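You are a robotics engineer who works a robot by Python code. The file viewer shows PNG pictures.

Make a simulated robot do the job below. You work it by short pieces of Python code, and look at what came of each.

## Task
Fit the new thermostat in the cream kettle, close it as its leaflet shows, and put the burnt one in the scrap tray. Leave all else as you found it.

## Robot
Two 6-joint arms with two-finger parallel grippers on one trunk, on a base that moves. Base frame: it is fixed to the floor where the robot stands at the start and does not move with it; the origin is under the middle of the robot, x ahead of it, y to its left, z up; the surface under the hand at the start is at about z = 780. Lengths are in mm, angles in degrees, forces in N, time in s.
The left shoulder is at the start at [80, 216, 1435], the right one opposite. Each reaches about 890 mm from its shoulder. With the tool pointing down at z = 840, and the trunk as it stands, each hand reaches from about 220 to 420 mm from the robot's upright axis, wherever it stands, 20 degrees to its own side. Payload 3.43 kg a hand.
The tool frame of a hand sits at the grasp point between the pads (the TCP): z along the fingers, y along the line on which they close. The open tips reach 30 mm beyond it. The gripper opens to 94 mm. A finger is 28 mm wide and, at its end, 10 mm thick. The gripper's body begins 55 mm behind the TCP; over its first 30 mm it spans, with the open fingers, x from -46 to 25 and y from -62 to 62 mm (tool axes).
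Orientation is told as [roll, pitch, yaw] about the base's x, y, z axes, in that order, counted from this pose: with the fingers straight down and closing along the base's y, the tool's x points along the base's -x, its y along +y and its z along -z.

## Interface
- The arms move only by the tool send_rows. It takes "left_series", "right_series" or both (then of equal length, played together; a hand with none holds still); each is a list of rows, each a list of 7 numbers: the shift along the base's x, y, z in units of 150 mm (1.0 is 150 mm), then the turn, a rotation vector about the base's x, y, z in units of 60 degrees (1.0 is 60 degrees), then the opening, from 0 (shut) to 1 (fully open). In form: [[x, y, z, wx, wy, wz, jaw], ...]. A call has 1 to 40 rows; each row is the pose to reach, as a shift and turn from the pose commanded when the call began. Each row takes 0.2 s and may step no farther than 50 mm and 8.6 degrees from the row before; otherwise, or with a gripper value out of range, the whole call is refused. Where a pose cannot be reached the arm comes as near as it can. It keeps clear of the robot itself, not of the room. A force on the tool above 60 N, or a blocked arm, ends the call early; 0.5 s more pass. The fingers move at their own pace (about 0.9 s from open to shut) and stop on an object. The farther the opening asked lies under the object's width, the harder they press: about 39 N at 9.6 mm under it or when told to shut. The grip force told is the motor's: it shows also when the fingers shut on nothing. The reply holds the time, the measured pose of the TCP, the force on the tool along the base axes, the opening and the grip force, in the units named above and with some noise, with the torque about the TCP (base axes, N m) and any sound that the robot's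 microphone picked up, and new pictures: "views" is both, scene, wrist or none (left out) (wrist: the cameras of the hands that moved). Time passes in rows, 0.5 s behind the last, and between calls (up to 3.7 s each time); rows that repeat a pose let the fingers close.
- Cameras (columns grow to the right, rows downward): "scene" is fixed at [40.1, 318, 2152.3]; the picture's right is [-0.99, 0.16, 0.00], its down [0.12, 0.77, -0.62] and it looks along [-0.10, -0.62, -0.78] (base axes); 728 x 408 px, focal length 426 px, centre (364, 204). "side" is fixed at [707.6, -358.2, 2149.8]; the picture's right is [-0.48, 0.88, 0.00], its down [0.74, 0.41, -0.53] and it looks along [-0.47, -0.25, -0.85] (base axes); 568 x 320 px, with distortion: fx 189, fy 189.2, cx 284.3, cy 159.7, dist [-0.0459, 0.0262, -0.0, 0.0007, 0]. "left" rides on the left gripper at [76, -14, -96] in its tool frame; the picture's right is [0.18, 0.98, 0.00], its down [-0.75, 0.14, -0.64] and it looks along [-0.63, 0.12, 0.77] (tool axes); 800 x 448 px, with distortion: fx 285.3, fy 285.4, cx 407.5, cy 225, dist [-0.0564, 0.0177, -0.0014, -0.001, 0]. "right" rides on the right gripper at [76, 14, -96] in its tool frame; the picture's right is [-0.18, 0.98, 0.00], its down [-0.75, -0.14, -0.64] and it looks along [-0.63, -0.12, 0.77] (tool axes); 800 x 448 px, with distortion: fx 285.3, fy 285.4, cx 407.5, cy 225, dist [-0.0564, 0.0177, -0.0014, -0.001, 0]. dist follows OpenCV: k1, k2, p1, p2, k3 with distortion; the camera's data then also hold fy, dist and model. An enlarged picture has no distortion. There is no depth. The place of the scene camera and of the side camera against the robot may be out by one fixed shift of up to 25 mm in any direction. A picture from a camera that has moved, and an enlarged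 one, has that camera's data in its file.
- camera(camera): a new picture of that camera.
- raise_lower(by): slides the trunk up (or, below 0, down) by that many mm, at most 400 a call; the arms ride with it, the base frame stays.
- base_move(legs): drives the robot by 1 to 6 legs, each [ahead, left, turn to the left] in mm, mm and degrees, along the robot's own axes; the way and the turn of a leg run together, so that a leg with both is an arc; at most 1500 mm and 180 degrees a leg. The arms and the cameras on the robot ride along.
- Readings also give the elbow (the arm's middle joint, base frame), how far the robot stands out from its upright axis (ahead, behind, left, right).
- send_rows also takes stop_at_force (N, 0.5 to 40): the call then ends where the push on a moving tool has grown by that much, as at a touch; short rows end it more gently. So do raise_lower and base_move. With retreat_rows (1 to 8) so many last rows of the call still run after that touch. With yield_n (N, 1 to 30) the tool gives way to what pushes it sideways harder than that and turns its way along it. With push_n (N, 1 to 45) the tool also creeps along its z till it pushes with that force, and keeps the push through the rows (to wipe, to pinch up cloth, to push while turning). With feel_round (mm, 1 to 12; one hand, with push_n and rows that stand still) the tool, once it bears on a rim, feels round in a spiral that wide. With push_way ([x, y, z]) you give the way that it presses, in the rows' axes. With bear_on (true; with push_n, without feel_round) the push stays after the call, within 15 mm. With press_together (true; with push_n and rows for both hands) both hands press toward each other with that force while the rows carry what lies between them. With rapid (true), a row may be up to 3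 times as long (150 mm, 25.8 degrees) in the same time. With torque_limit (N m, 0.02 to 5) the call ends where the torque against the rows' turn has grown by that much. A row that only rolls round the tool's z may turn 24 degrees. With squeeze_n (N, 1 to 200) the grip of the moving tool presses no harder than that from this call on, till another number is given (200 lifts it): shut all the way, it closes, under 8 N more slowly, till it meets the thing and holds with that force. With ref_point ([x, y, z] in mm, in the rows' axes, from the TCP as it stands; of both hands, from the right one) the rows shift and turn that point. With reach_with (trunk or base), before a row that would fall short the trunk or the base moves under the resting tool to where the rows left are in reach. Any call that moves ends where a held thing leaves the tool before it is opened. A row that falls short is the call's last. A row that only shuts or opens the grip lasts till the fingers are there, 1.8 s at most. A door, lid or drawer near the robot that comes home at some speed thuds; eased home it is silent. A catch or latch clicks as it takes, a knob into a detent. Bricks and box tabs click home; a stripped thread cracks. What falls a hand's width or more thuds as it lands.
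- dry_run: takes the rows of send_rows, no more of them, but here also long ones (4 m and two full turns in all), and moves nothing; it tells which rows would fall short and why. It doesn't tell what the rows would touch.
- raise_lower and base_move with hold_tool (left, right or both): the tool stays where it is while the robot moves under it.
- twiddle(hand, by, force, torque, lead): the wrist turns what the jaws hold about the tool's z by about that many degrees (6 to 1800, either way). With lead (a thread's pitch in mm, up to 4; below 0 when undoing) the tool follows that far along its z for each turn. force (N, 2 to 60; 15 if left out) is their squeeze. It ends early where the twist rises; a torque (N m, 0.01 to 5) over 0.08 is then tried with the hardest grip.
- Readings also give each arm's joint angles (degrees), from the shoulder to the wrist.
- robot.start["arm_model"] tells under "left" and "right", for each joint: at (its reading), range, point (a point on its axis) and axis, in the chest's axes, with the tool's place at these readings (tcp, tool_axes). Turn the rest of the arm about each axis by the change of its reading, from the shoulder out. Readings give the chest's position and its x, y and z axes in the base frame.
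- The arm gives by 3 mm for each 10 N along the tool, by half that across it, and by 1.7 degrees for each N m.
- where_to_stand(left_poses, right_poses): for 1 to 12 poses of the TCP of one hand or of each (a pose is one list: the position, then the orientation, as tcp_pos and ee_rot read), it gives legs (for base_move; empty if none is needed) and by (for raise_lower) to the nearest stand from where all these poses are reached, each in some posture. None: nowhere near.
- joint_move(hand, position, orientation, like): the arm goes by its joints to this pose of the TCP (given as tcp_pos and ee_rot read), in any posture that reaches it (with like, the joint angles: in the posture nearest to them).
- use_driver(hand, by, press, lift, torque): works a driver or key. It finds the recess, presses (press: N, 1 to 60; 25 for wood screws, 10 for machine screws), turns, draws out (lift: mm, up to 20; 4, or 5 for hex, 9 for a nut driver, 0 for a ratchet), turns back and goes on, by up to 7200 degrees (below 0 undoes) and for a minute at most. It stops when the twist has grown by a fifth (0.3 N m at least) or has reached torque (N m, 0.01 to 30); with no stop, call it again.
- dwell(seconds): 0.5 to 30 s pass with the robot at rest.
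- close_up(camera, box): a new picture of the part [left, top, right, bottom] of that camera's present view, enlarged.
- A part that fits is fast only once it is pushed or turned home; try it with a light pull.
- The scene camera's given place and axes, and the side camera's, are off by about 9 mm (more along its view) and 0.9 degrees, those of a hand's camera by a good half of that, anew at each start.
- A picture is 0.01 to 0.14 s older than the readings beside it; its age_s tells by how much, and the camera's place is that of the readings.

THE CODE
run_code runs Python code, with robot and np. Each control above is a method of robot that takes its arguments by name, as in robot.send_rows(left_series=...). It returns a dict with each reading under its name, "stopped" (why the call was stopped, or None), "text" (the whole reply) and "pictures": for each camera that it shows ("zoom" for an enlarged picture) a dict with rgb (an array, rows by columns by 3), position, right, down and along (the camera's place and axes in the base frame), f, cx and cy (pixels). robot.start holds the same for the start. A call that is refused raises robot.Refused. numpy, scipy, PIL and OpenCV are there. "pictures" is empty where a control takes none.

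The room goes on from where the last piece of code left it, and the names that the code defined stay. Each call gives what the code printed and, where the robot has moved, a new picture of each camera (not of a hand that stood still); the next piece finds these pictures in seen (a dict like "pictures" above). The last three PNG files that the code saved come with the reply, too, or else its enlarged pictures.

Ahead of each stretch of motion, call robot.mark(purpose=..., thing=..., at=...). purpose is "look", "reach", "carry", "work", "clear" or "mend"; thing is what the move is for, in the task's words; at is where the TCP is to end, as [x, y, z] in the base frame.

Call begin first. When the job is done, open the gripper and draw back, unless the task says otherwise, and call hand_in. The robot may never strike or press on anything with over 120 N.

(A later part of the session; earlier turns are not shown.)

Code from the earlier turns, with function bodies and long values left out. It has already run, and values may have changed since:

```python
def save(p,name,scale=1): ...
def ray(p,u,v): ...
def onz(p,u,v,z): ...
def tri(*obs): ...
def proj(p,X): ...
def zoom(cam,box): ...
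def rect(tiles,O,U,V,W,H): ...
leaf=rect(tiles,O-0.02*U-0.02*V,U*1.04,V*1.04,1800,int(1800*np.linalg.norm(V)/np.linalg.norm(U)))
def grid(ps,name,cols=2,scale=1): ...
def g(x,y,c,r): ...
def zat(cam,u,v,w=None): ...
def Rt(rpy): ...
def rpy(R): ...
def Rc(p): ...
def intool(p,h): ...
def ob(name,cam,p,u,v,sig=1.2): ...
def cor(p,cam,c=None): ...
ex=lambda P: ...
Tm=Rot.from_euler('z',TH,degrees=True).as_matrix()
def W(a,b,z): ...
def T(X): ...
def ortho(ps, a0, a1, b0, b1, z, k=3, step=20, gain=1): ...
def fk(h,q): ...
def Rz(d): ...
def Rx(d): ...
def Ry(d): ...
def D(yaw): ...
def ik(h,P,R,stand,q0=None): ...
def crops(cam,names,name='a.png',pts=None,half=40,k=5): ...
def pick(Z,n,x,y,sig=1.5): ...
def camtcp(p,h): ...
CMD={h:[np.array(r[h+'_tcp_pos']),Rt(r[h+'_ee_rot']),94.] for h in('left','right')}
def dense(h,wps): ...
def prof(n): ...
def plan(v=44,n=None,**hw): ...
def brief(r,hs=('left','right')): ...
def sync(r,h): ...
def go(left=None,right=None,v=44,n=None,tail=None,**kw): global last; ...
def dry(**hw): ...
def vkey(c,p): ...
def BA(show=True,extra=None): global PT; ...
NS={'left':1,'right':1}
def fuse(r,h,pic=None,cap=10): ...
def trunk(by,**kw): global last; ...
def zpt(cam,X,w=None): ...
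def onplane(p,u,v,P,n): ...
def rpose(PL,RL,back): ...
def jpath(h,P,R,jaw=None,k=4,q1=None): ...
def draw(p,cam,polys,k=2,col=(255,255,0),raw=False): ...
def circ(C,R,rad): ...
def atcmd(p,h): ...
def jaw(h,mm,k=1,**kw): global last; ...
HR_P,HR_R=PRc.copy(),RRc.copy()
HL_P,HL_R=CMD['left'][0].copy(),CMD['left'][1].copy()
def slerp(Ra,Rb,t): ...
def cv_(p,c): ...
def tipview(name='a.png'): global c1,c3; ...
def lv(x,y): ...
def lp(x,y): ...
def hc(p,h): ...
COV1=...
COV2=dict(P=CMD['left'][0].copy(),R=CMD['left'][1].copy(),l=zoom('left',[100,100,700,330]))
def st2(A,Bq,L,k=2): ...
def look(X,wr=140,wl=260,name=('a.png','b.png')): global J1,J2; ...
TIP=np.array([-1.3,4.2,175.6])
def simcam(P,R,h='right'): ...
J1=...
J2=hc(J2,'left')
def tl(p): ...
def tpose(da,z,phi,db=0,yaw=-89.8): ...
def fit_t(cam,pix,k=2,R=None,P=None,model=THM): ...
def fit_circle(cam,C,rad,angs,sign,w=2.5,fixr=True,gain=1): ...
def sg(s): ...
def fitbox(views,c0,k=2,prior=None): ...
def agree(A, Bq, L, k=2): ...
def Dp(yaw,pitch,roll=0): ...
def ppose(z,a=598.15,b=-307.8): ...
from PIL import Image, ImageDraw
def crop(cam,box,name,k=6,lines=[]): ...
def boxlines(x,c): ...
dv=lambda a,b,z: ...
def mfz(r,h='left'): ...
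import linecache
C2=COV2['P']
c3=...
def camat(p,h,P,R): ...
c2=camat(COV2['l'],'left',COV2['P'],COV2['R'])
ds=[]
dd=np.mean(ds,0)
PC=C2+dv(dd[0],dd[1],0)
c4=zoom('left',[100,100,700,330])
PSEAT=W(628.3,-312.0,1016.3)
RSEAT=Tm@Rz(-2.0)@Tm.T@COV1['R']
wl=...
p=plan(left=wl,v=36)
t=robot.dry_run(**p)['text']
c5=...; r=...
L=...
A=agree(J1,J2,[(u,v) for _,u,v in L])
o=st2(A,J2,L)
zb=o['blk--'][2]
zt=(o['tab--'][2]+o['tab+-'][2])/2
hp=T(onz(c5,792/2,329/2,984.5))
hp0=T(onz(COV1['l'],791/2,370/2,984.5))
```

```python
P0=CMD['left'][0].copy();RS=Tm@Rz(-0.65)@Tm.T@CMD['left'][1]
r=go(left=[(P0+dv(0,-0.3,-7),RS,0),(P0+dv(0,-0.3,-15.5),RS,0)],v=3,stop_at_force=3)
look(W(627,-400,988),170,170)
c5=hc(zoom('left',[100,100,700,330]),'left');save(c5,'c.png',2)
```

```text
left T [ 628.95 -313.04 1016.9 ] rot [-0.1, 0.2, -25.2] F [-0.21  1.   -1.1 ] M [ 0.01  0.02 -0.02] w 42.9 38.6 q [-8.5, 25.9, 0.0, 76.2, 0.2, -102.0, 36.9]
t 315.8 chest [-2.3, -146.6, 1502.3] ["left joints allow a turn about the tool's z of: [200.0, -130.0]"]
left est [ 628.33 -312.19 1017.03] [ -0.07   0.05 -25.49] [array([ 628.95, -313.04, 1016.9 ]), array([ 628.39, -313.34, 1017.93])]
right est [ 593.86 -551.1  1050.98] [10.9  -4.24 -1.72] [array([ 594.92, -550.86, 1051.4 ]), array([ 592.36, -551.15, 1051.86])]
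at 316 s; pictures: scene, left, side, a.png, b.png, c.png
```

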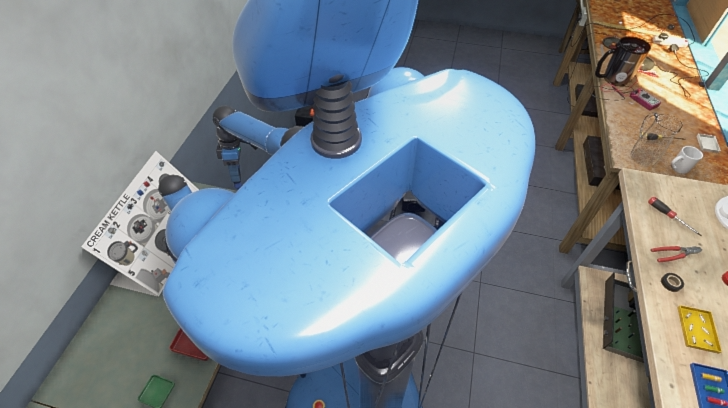

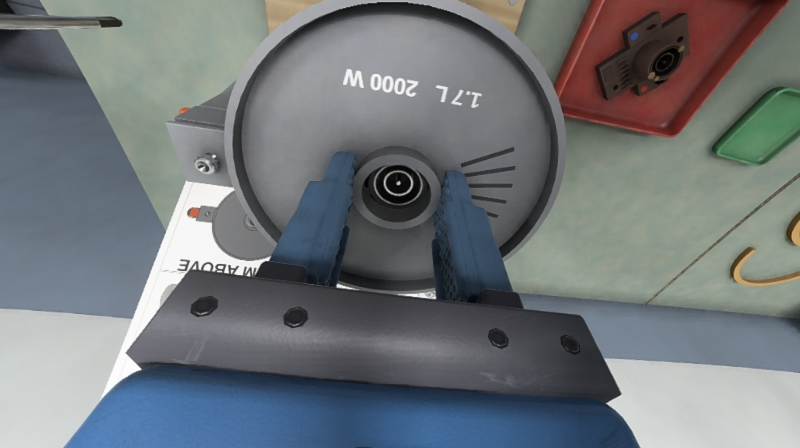

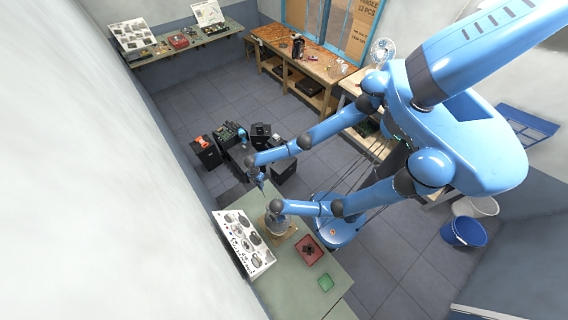

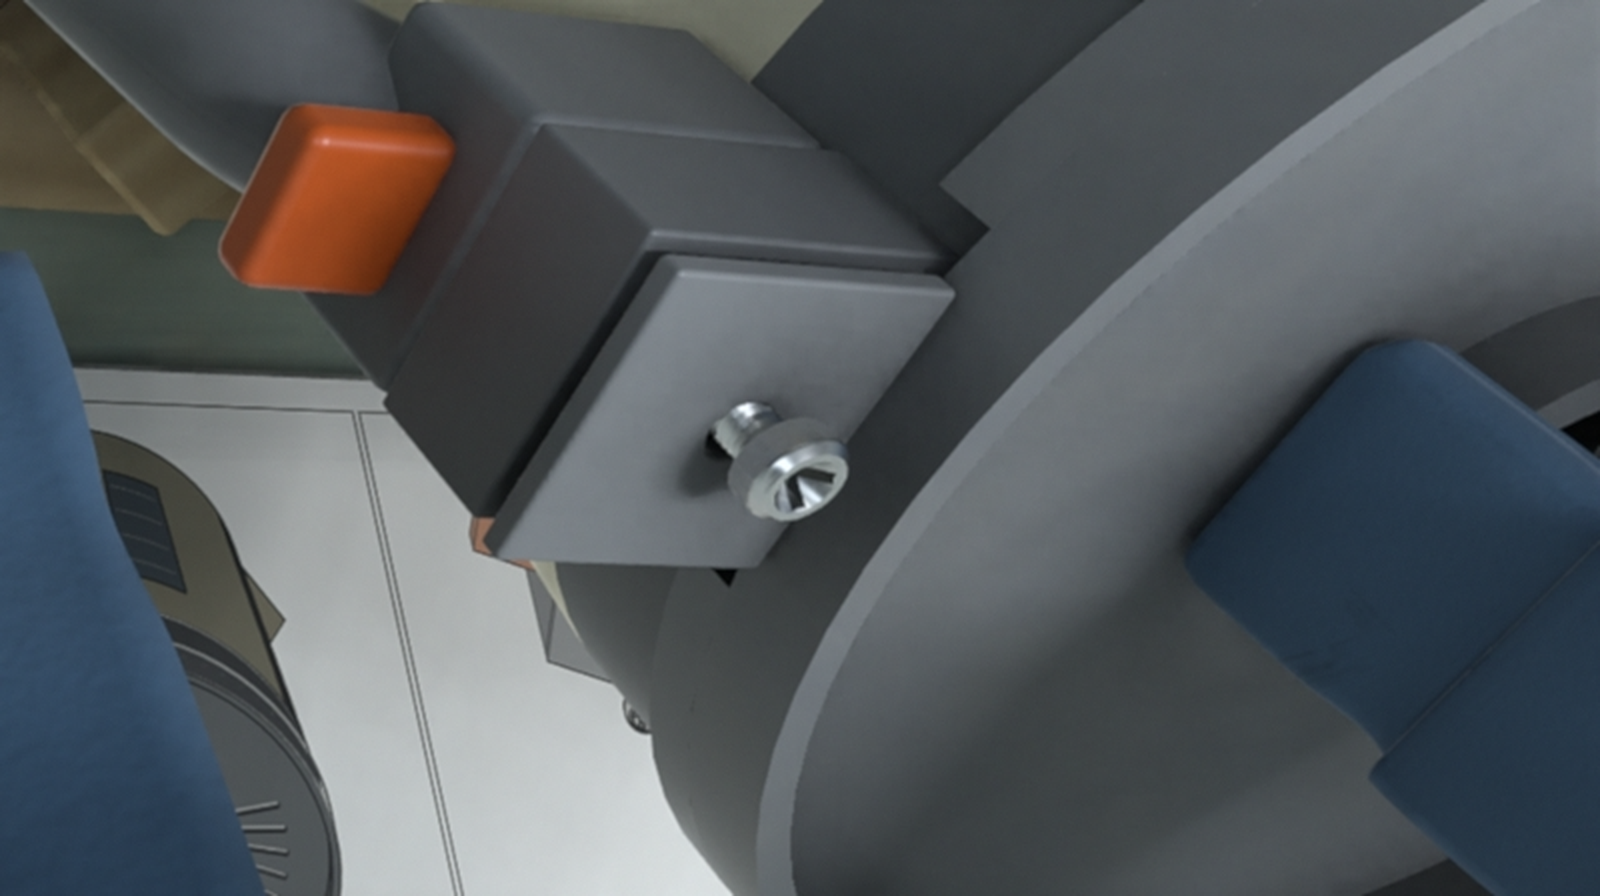

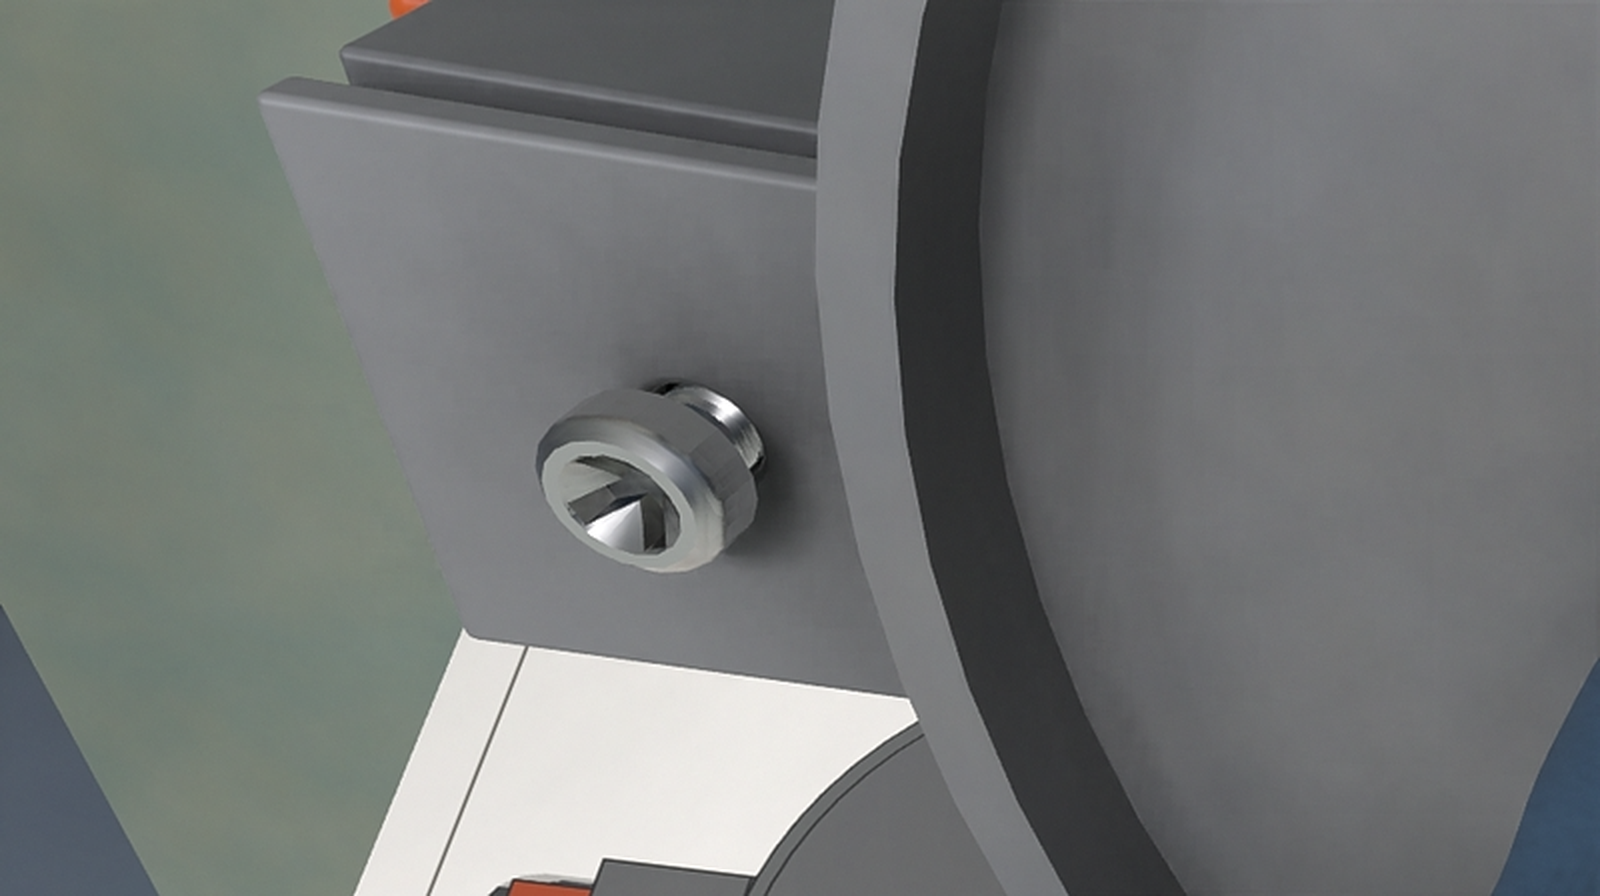

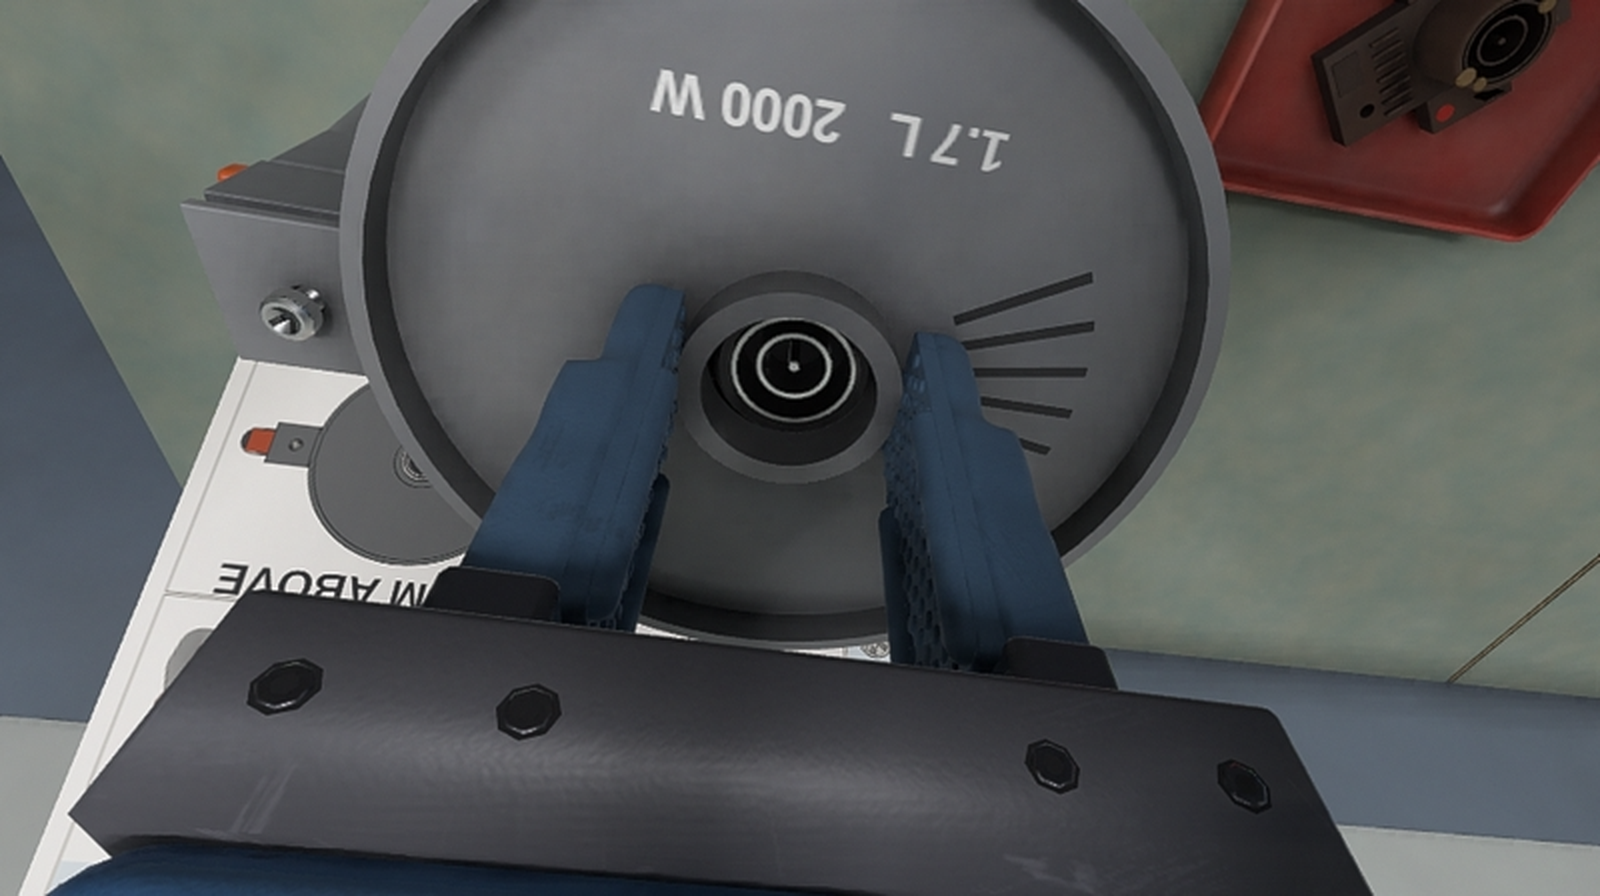

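```python
L=[('blk--',(653,232),(339,52)),('tab--',(678,269),(258,98)),('tab+-',(498,558),(468,637)),('head',(799,485),(617,500))]
A=agree(J1,J2,[(u,v) for _,u,v in L]);o=st2(A,J2,L);d=o['blk--']-o['tab--'];print(d)
dy=float(np.clip(np.degrees(d[0]/109),-0.7,0.7));print(dy)
P0=CMD['left'][0].copy();RS=Tm@Rz(dy)@Tm.T@CMD['left'][1]
robot.mark(purpose='work',thing='kettle cover',at=(P0-[0,0,3]).tolist())
r=go(left=[(P0+dv(0,0.4,-1),RS,0),(P0+dv(0,0.4,-10.5),RS,0)],v=2,stop_at_force=22,tail=[None,None,None])
look(W(627,-400,988),170,170)
```

```text
shift [-0.43  0.03 -0.28]
blk-- [ 610.31 -420.86  980.74] [0.0, 0.0]
tab-- [ 610.79 -421.62  985.94] [0.1, 0.1]
tab+- [ 642.14 -422.18  986.25] [0.0, 0.0]
head [ 626.37 -404.84  994.43] [0.1, 0.1]
[-0.48  0.76 -5.19]
-0.2505136450429749
left T [ 627.77 -311.8  1015.7 ] rot [0.0, -0.1, -25.7] F [-2.06  3.04 15.5 ] M [ 0.27  0.11 -0.02] w 42.9 39.6 q [-8.5, 26.1, 0.0, 75.3, -0.1, -101.4, 36.3]
t 318.2 chest [-4.8, -144.5, 1502.6] ['left_mean force: [-1.15, 2.93, 16.4]', 'right_mean force: [0.12, 0.04, -0.16]', "left joints allow a turn about the tool's z of: [200.0, -130.0]", 'heard: snap']
left est [ 628.11 -311.82 1008.55] [ -0.06   0.01 -25.74] [array([ 627.77, -311.8 , 1015.7 ]), array([ 626.87, -312.04, 1015.55])]
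right est [ 593.51 -550.83 1051.24] [10.89 -4.27 -1.72] [array([ 593.19, -550.62, 1052.  ]), array([ 591.34, -549.18, 1052.27])]
at 318 s; pictures: scene, side, a.png, b.png
```

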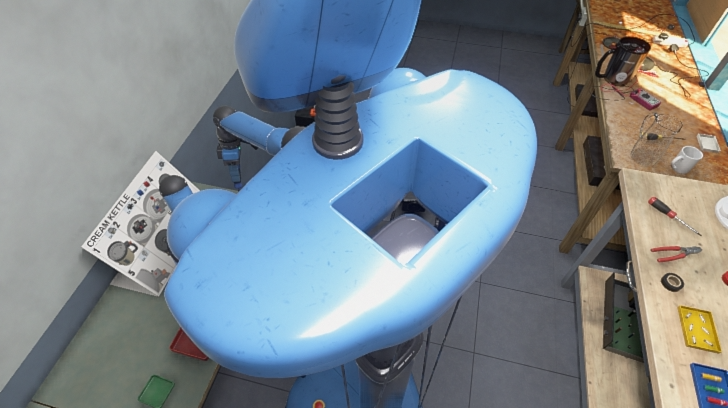

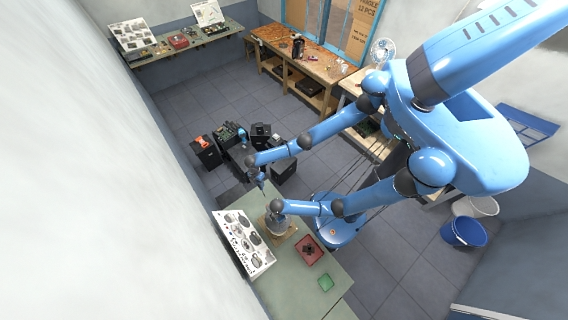

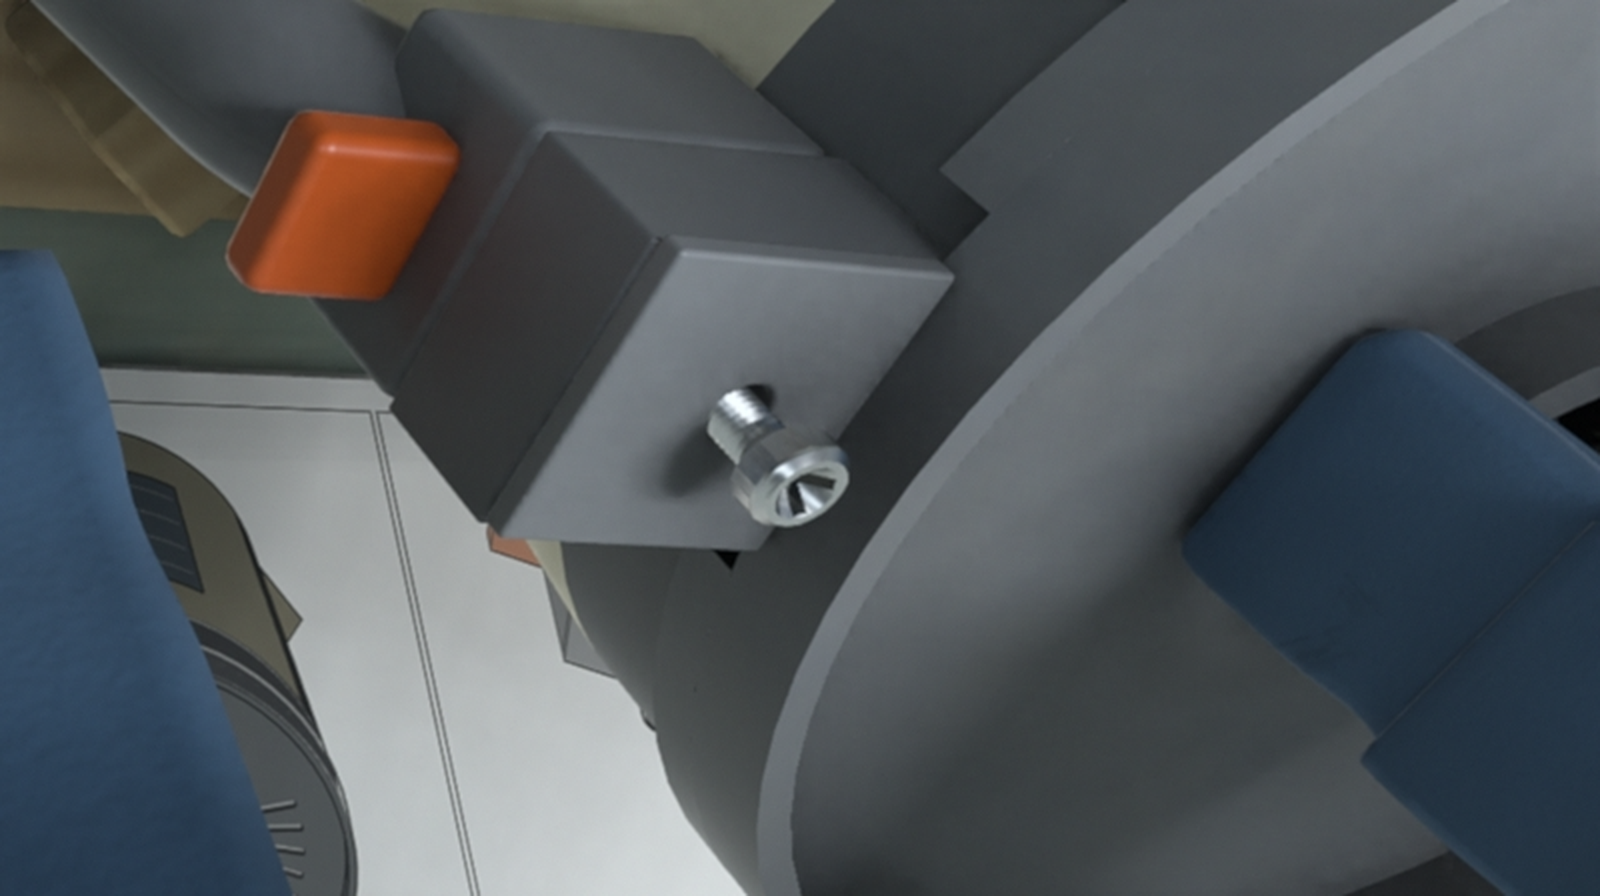

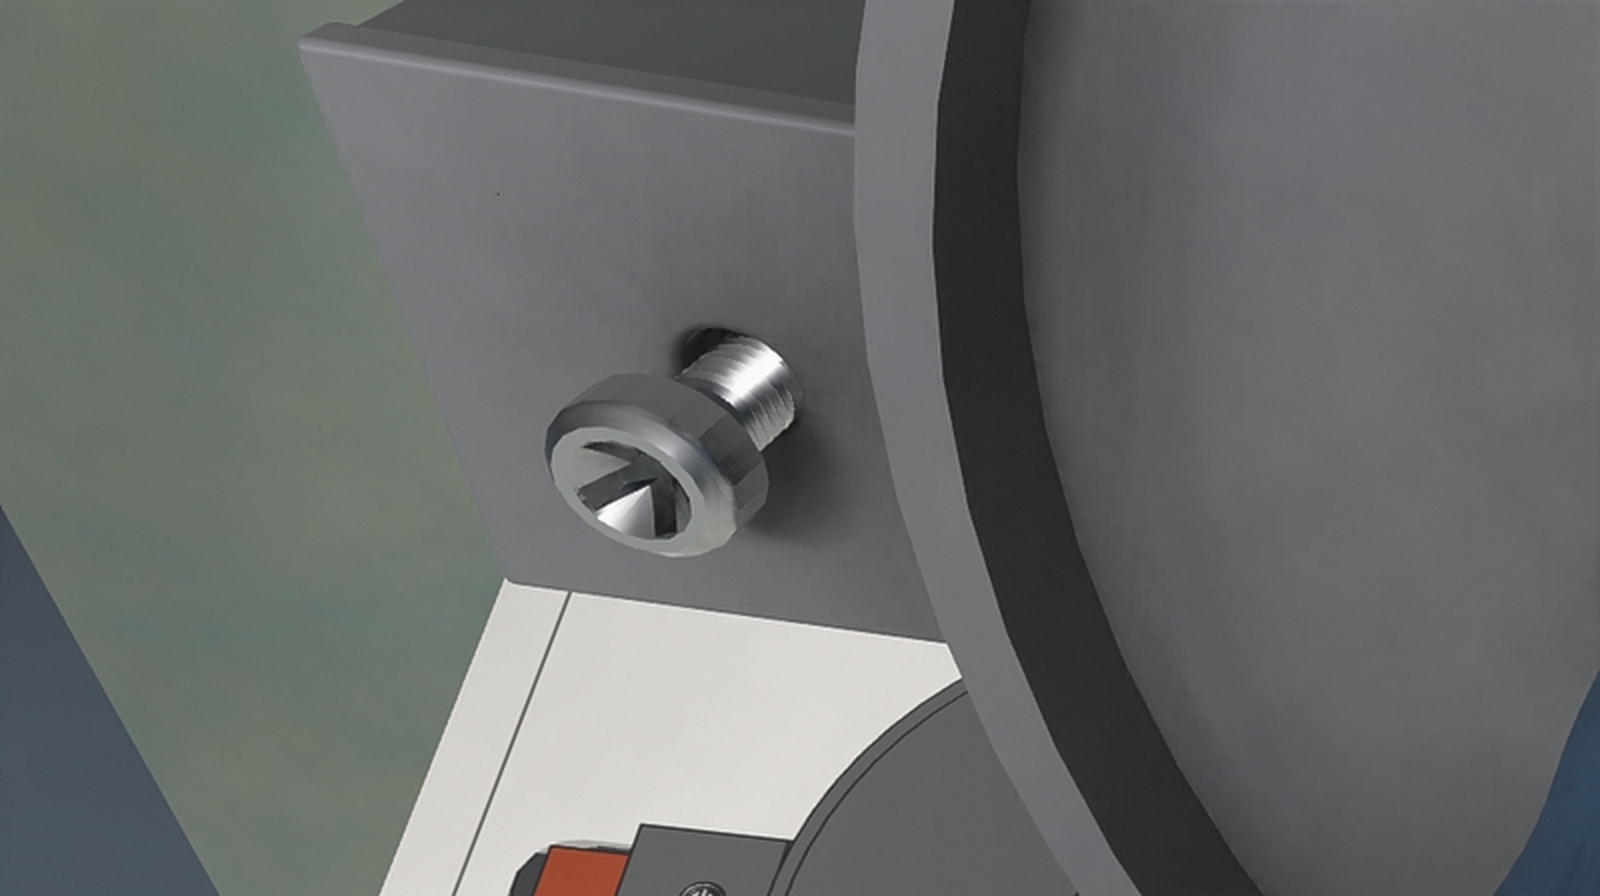

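```python
RS=Tm@Rz(0.25)@Tm.T@CMD['left'][1]
r=go(left=[(CMD['left'][0]+dv(0,0.3,9.5),RS,0)],v=2,tail=[None,None,None]);fz=mfz(r)
if fz>-2.2 and 'pop' not in r['text']:
    r=go(left=[(CMD['left'][0]+dv(0,0,min(3,(fz+3.0)/2.1)),RS,0)],v=0.7,tail=[None,None,None]);fz=mfz(r)
NS['left']=0
look(W(627,-400,988),170,170)
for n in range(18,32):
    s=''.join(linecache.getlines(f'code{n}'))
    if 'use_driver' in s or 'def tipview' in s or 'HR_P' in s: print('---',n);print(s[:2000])
```

```text
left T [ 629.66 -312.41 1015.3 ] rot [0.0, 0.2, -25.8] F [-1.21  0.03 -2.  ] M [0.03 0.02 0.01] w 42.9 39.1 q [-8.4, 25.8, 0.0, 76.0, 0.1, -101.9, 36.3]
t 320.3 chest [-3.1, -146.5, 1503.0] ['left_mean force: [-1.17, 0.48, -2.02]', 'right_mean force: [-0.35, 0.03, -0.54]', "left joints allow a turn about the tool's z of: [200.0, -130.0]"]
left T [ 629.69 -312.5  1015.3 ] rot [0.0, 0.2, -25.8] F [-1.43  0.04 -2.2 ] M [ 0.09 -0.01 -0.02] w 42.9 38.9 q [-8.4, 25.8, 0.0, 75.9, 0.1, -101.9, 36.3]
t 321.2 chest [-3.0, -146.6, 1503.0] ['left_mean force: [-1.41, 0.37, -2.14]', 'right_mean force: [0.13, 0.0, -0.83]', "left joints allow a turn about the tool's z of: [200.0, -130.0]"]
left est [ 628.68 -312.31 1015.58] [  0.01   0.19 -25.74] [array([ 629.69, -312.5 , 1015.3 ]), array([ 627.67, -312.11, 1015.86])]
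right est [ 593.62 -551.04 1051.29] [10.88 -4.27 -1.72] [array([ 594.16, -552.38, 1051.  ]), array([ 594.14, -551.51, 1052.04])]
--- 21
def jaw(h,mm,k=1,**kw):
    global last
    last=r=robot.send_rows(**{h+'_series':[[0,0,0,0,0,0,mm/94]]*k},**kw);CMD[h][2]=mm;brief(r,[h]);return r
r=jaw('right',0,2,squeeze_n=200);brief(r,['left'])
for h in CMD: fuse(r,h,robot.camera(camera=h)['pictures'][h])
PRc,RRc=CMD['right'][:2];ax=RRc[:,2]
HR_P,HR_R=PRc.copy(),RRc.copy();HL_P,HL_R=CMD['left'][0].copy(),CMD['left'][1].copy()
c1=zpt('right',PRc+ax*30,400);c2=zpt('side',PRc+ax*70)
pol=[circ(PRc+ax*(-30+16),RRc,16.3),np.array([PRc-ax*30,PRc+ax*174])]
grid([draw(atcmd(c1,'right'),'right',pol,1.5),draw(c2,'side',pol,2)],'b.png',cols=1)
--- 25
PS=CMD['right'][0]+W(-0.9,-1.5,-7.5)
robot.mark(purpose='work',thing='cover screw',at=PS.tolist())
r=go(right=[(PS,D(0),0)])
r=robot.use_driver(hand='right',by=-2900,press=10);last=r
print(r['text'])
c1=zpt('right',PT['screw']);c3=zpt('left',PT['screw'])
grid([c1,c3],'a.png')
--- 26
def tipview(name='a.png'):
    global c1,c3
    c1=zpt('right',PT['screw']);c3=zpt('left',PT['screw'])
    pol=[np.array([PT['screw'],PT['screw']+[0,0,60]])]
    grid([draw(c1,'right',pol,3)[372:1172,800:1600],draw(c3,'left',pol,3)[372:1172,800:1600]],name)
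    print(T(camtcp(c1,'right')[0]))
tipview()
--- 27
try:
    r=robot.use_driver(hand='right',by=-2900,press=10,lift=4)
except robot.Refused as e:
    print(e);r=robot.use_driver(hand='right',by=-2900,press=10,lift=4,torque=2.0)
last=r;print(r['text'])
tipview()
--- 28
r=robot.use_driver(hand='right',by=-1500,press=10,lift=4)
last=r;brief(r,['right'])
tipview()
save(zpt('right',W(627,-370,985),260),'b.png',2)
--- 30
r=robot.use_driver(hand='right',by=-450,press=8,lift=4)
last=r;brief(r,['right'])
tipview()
at 321 s; pictures: scene, side, a.png, b.png
```

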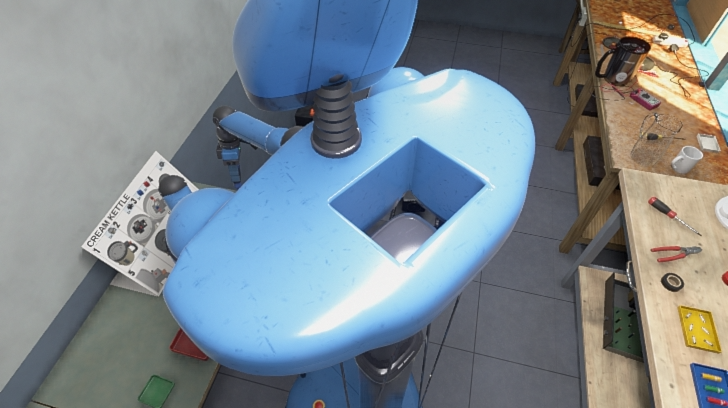

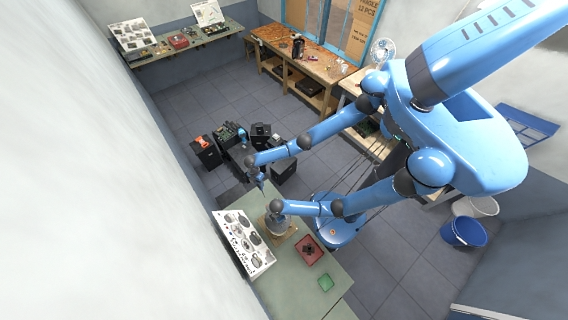

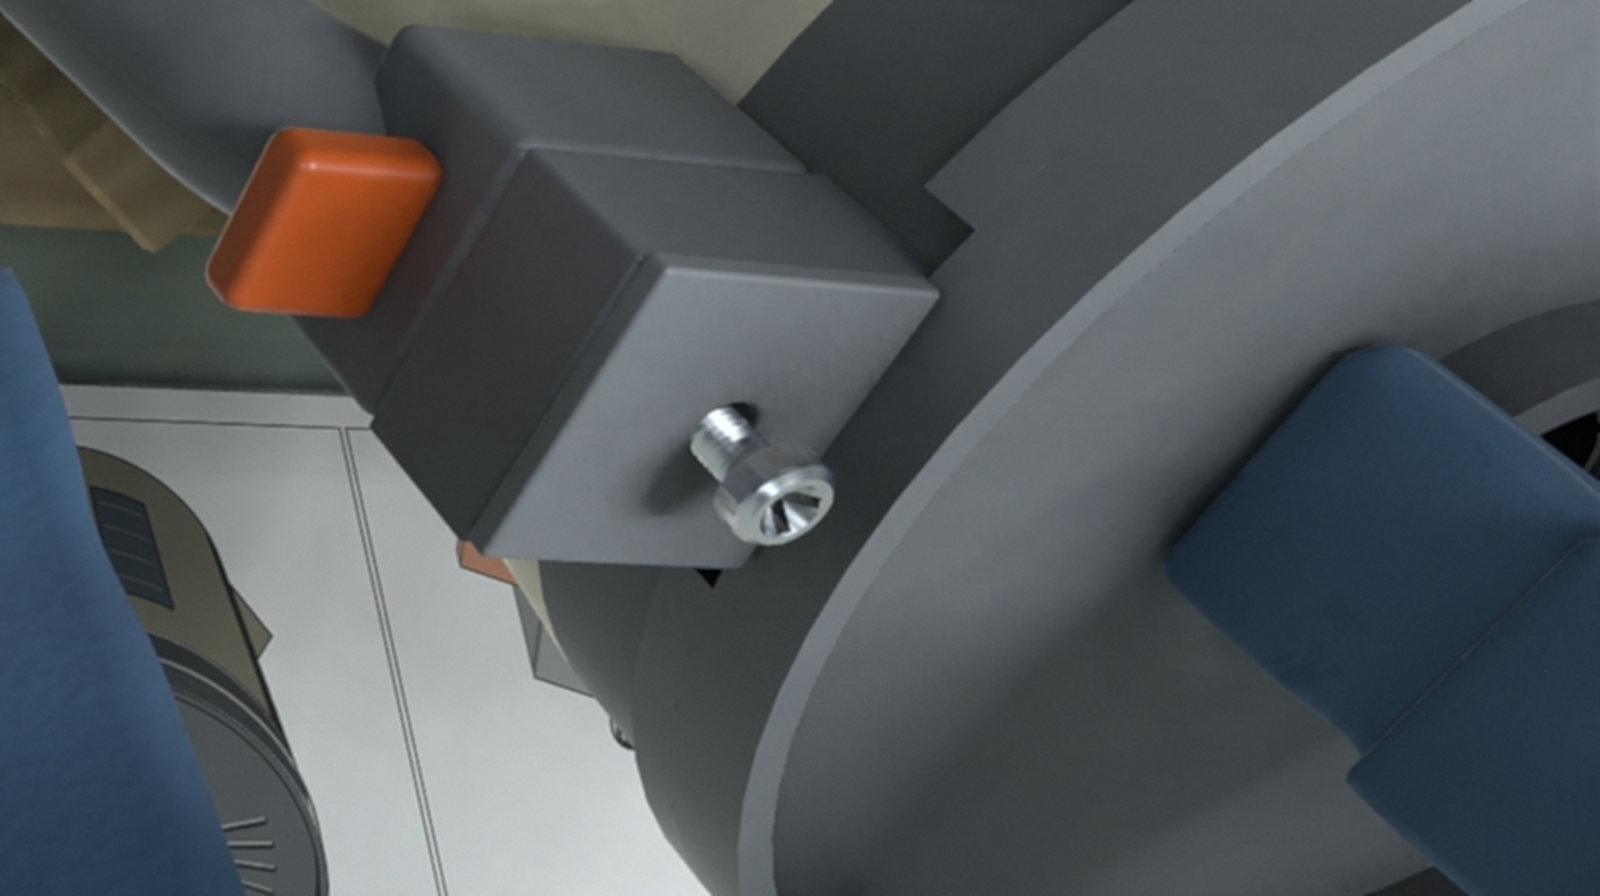

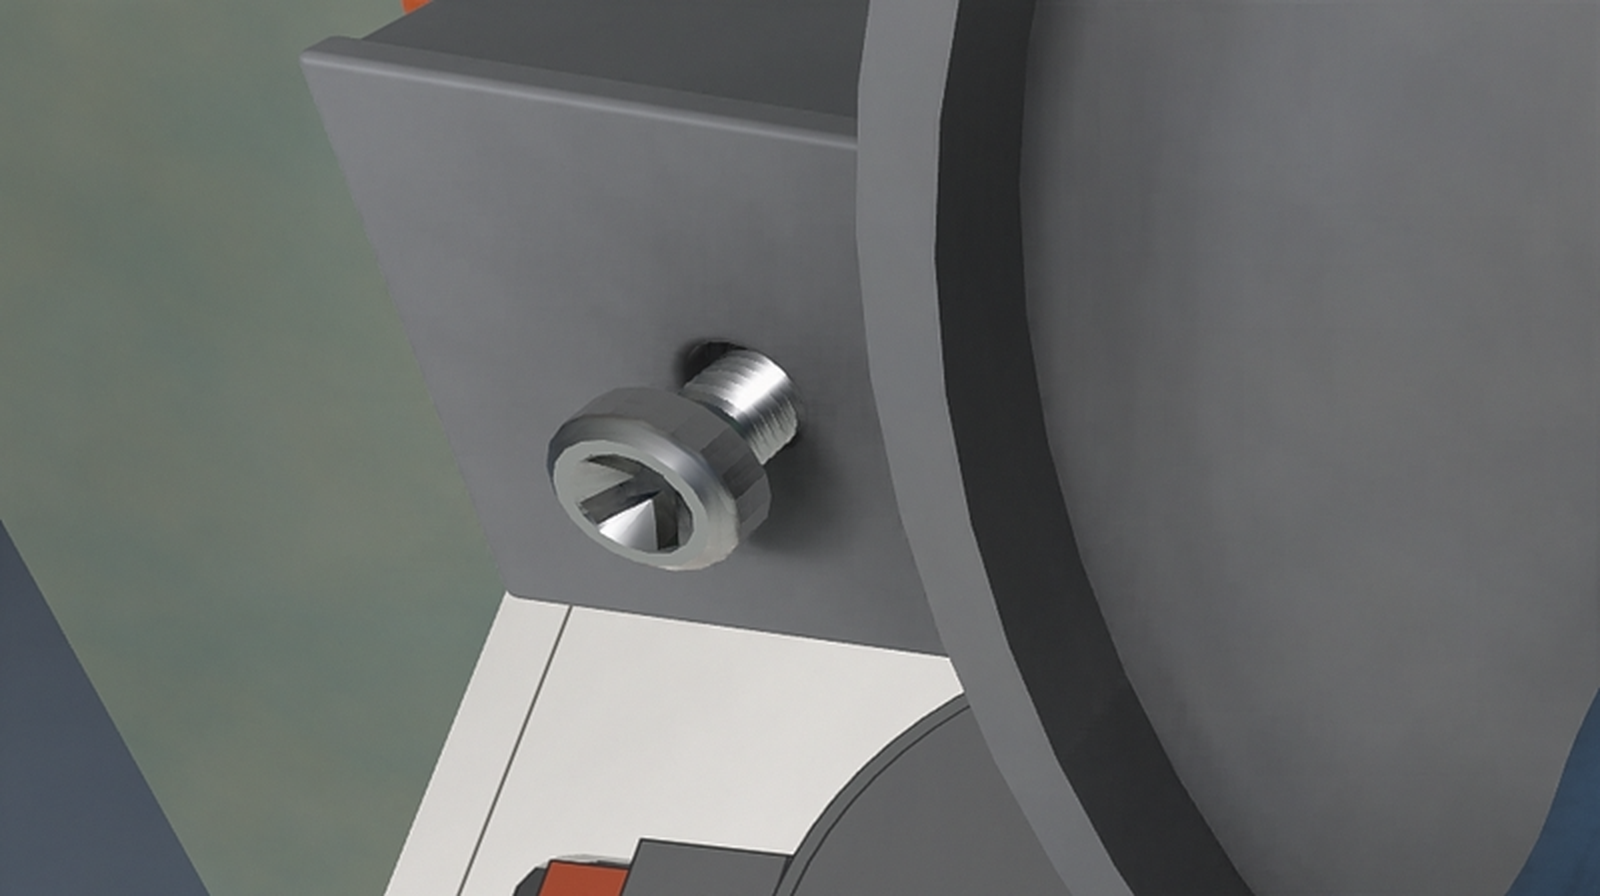

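```python
L=[('tab--',(665,268),(299,58)),('tab+-',(482,555),(510,597)),('head',(784,508),(631,505))]
A=agree(J1,J2,[(u,v) for _,u,v in L]);o=st2(A,J2,L)
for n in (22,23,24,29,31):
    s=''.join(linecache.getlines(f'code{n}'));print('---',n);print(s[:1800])
print(T(HL_P),Tm.T@HL_R,T(HR_P),Tm.T@HR_R)
```

```text
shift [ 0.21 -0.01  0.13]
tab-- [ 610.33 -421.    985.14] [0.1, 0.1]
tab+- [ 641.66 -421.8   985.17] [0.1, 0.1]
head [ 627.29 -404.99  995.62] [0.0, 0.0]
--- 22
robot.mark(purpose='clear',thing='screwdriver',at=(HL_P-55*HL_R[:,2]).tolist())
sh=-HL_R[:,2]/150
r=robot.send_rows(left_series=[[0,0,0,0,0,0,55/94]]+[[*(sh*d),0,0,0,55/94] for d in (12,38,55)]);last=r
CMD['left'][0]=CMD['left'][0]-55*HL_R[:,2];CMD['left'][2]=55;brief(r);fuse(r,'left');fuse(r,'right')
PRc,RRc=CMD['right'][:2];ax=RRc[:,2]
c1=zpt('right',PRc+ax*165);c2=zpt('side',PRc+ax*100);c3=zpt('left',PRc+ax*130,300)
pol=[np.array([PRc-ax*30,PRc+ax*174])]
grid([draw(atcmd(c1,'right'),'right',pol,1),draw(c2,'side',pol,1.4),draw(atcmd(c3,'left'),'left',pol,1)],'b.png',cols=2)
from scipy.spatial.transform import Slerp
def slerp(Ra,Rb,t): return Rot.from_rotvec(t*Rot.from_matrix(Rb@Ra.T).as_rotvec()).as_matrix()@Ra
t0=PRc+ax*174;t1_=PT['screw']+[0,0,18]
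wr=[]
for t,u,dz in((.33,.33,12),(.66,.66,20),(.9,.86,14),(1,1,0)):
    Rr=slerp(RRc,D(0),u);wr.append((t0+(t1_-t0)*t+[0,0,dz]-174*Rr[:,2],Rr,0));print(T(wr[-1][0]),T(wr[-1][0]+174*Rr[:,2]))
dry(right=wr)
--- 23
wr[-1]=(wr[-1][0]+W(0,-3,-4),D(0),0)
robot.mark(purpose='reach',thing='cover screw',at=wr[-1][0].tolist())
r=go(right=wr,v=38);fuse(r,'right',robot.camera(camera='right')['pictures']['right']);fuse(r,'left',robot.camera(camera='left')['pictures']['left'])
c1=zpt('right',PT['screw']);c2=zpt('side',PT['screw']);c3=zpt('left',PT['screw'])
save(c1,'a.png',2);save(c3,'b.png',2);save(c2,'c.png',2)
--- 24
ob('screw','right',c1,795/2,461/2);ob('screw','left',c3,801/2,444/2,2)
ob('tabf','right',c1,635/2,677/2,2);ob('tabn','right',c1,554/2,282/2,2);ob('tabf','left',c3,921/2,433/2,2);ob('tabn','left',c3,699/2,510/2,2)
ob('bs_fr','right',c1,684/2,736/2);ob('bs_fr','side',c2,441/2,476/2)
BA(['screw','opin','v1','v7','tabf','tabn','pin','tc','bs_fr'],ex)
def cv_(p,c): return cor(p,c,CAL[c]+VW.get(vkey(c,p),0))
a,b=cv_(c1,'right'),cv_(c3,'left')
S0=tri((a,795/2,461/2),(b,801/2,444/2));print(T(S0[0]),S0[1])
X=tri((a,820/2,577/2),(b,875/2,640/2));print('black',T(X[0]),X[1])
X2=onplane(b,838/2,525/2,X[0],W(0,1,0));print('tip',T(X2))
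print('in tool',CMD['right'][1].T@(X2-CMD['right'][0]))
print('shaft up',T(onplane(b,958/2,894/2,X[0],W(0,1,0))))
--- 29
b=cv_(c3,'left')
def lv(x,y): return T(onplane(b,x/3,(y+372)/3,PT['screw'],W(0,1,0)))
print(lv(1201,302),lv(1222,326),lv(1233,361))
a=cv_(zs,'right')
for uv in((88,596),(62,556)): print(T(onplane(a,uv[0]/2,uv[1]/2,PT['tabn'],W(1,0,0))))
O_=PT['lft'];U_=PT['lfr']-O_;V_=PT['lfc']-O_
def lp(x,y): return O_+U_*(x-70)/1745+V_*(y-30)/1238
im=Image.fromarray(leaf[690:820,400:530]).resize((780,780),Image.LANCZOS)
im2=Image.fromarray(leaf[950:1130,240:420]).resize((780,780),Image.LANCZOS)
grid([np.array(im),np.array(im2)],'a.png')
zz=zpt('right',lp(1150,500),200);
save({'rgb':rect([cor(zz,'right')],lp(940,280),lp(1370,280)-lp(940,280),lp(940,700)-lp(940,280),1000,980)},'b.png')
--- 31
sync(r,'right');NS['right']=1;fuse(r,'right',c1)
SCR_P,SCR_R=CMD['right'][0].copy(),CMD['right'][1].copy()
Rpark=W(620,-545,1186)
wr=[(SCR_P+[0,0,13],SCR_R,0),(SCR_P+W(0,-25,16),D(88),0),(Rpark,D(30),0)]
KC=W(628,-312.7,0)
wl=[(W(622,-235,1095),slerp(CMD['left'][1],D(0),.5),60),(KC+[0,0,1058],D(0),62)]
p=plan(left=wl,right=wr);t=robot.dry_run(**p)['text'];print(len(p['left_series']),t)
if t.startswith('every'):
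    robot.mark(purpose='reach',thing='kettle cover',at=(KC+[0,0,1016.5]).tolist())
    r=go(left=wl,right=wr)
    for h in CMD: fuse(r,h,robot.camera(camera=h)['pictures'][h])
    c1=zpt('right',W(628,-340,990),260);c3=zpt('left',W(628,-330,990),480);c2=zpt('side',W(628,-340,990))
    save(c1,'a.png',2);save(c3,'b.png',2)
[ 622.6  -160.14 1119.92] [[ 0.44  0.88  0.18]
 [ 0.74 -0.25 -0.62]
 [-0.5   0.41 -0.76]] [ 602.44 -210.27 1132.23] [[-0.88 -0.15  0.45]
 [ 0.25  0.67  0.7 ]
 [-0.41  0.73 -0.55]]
at 321 s; pictures: none, as the robot has not moved
```

```python
Image.fromarray(leaf).save('a.png')
HEAD=W(627.1,-404.9,995.4)
PL0,RL0=CMD['left'][0].copy(),CMD['left'][1].copy();LV=HL_P-55*HL_R[:,2]
wl=[(PL0+[0,0,35],RL0,58),(W(622,-235,1095),slerp(RL0,HL_R,.5),55),(LV,HL_R,55)]
PR0,RR0=CMD['right'][0].copy(),CMD['right'][1].copy();tip0=PR0+RR0@TIP;print(T(tip0))
def tp(X,R): return (X-R@TIP,R,0)
wr=[tp(W(600,-508,950),slerp(RR0,D(0),.5)),tp(W(610,-485,1012),slerp(RR0,D(0),.9)),tp(W(622,-430,1018),D(0))]
p=plan(left=wl,right=wr);print(len(p['left_series']),robot.dry_run(**p)['text'])
dry(right=wr+[tp(HEAD+[0,0,9],D(0))],left=wl)
```

```text
[ 593.13 -511.2   880.21]
19 every row is in reach
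19 rows every row is in reach
at 321 s; pictures: scene, side, a.png
```

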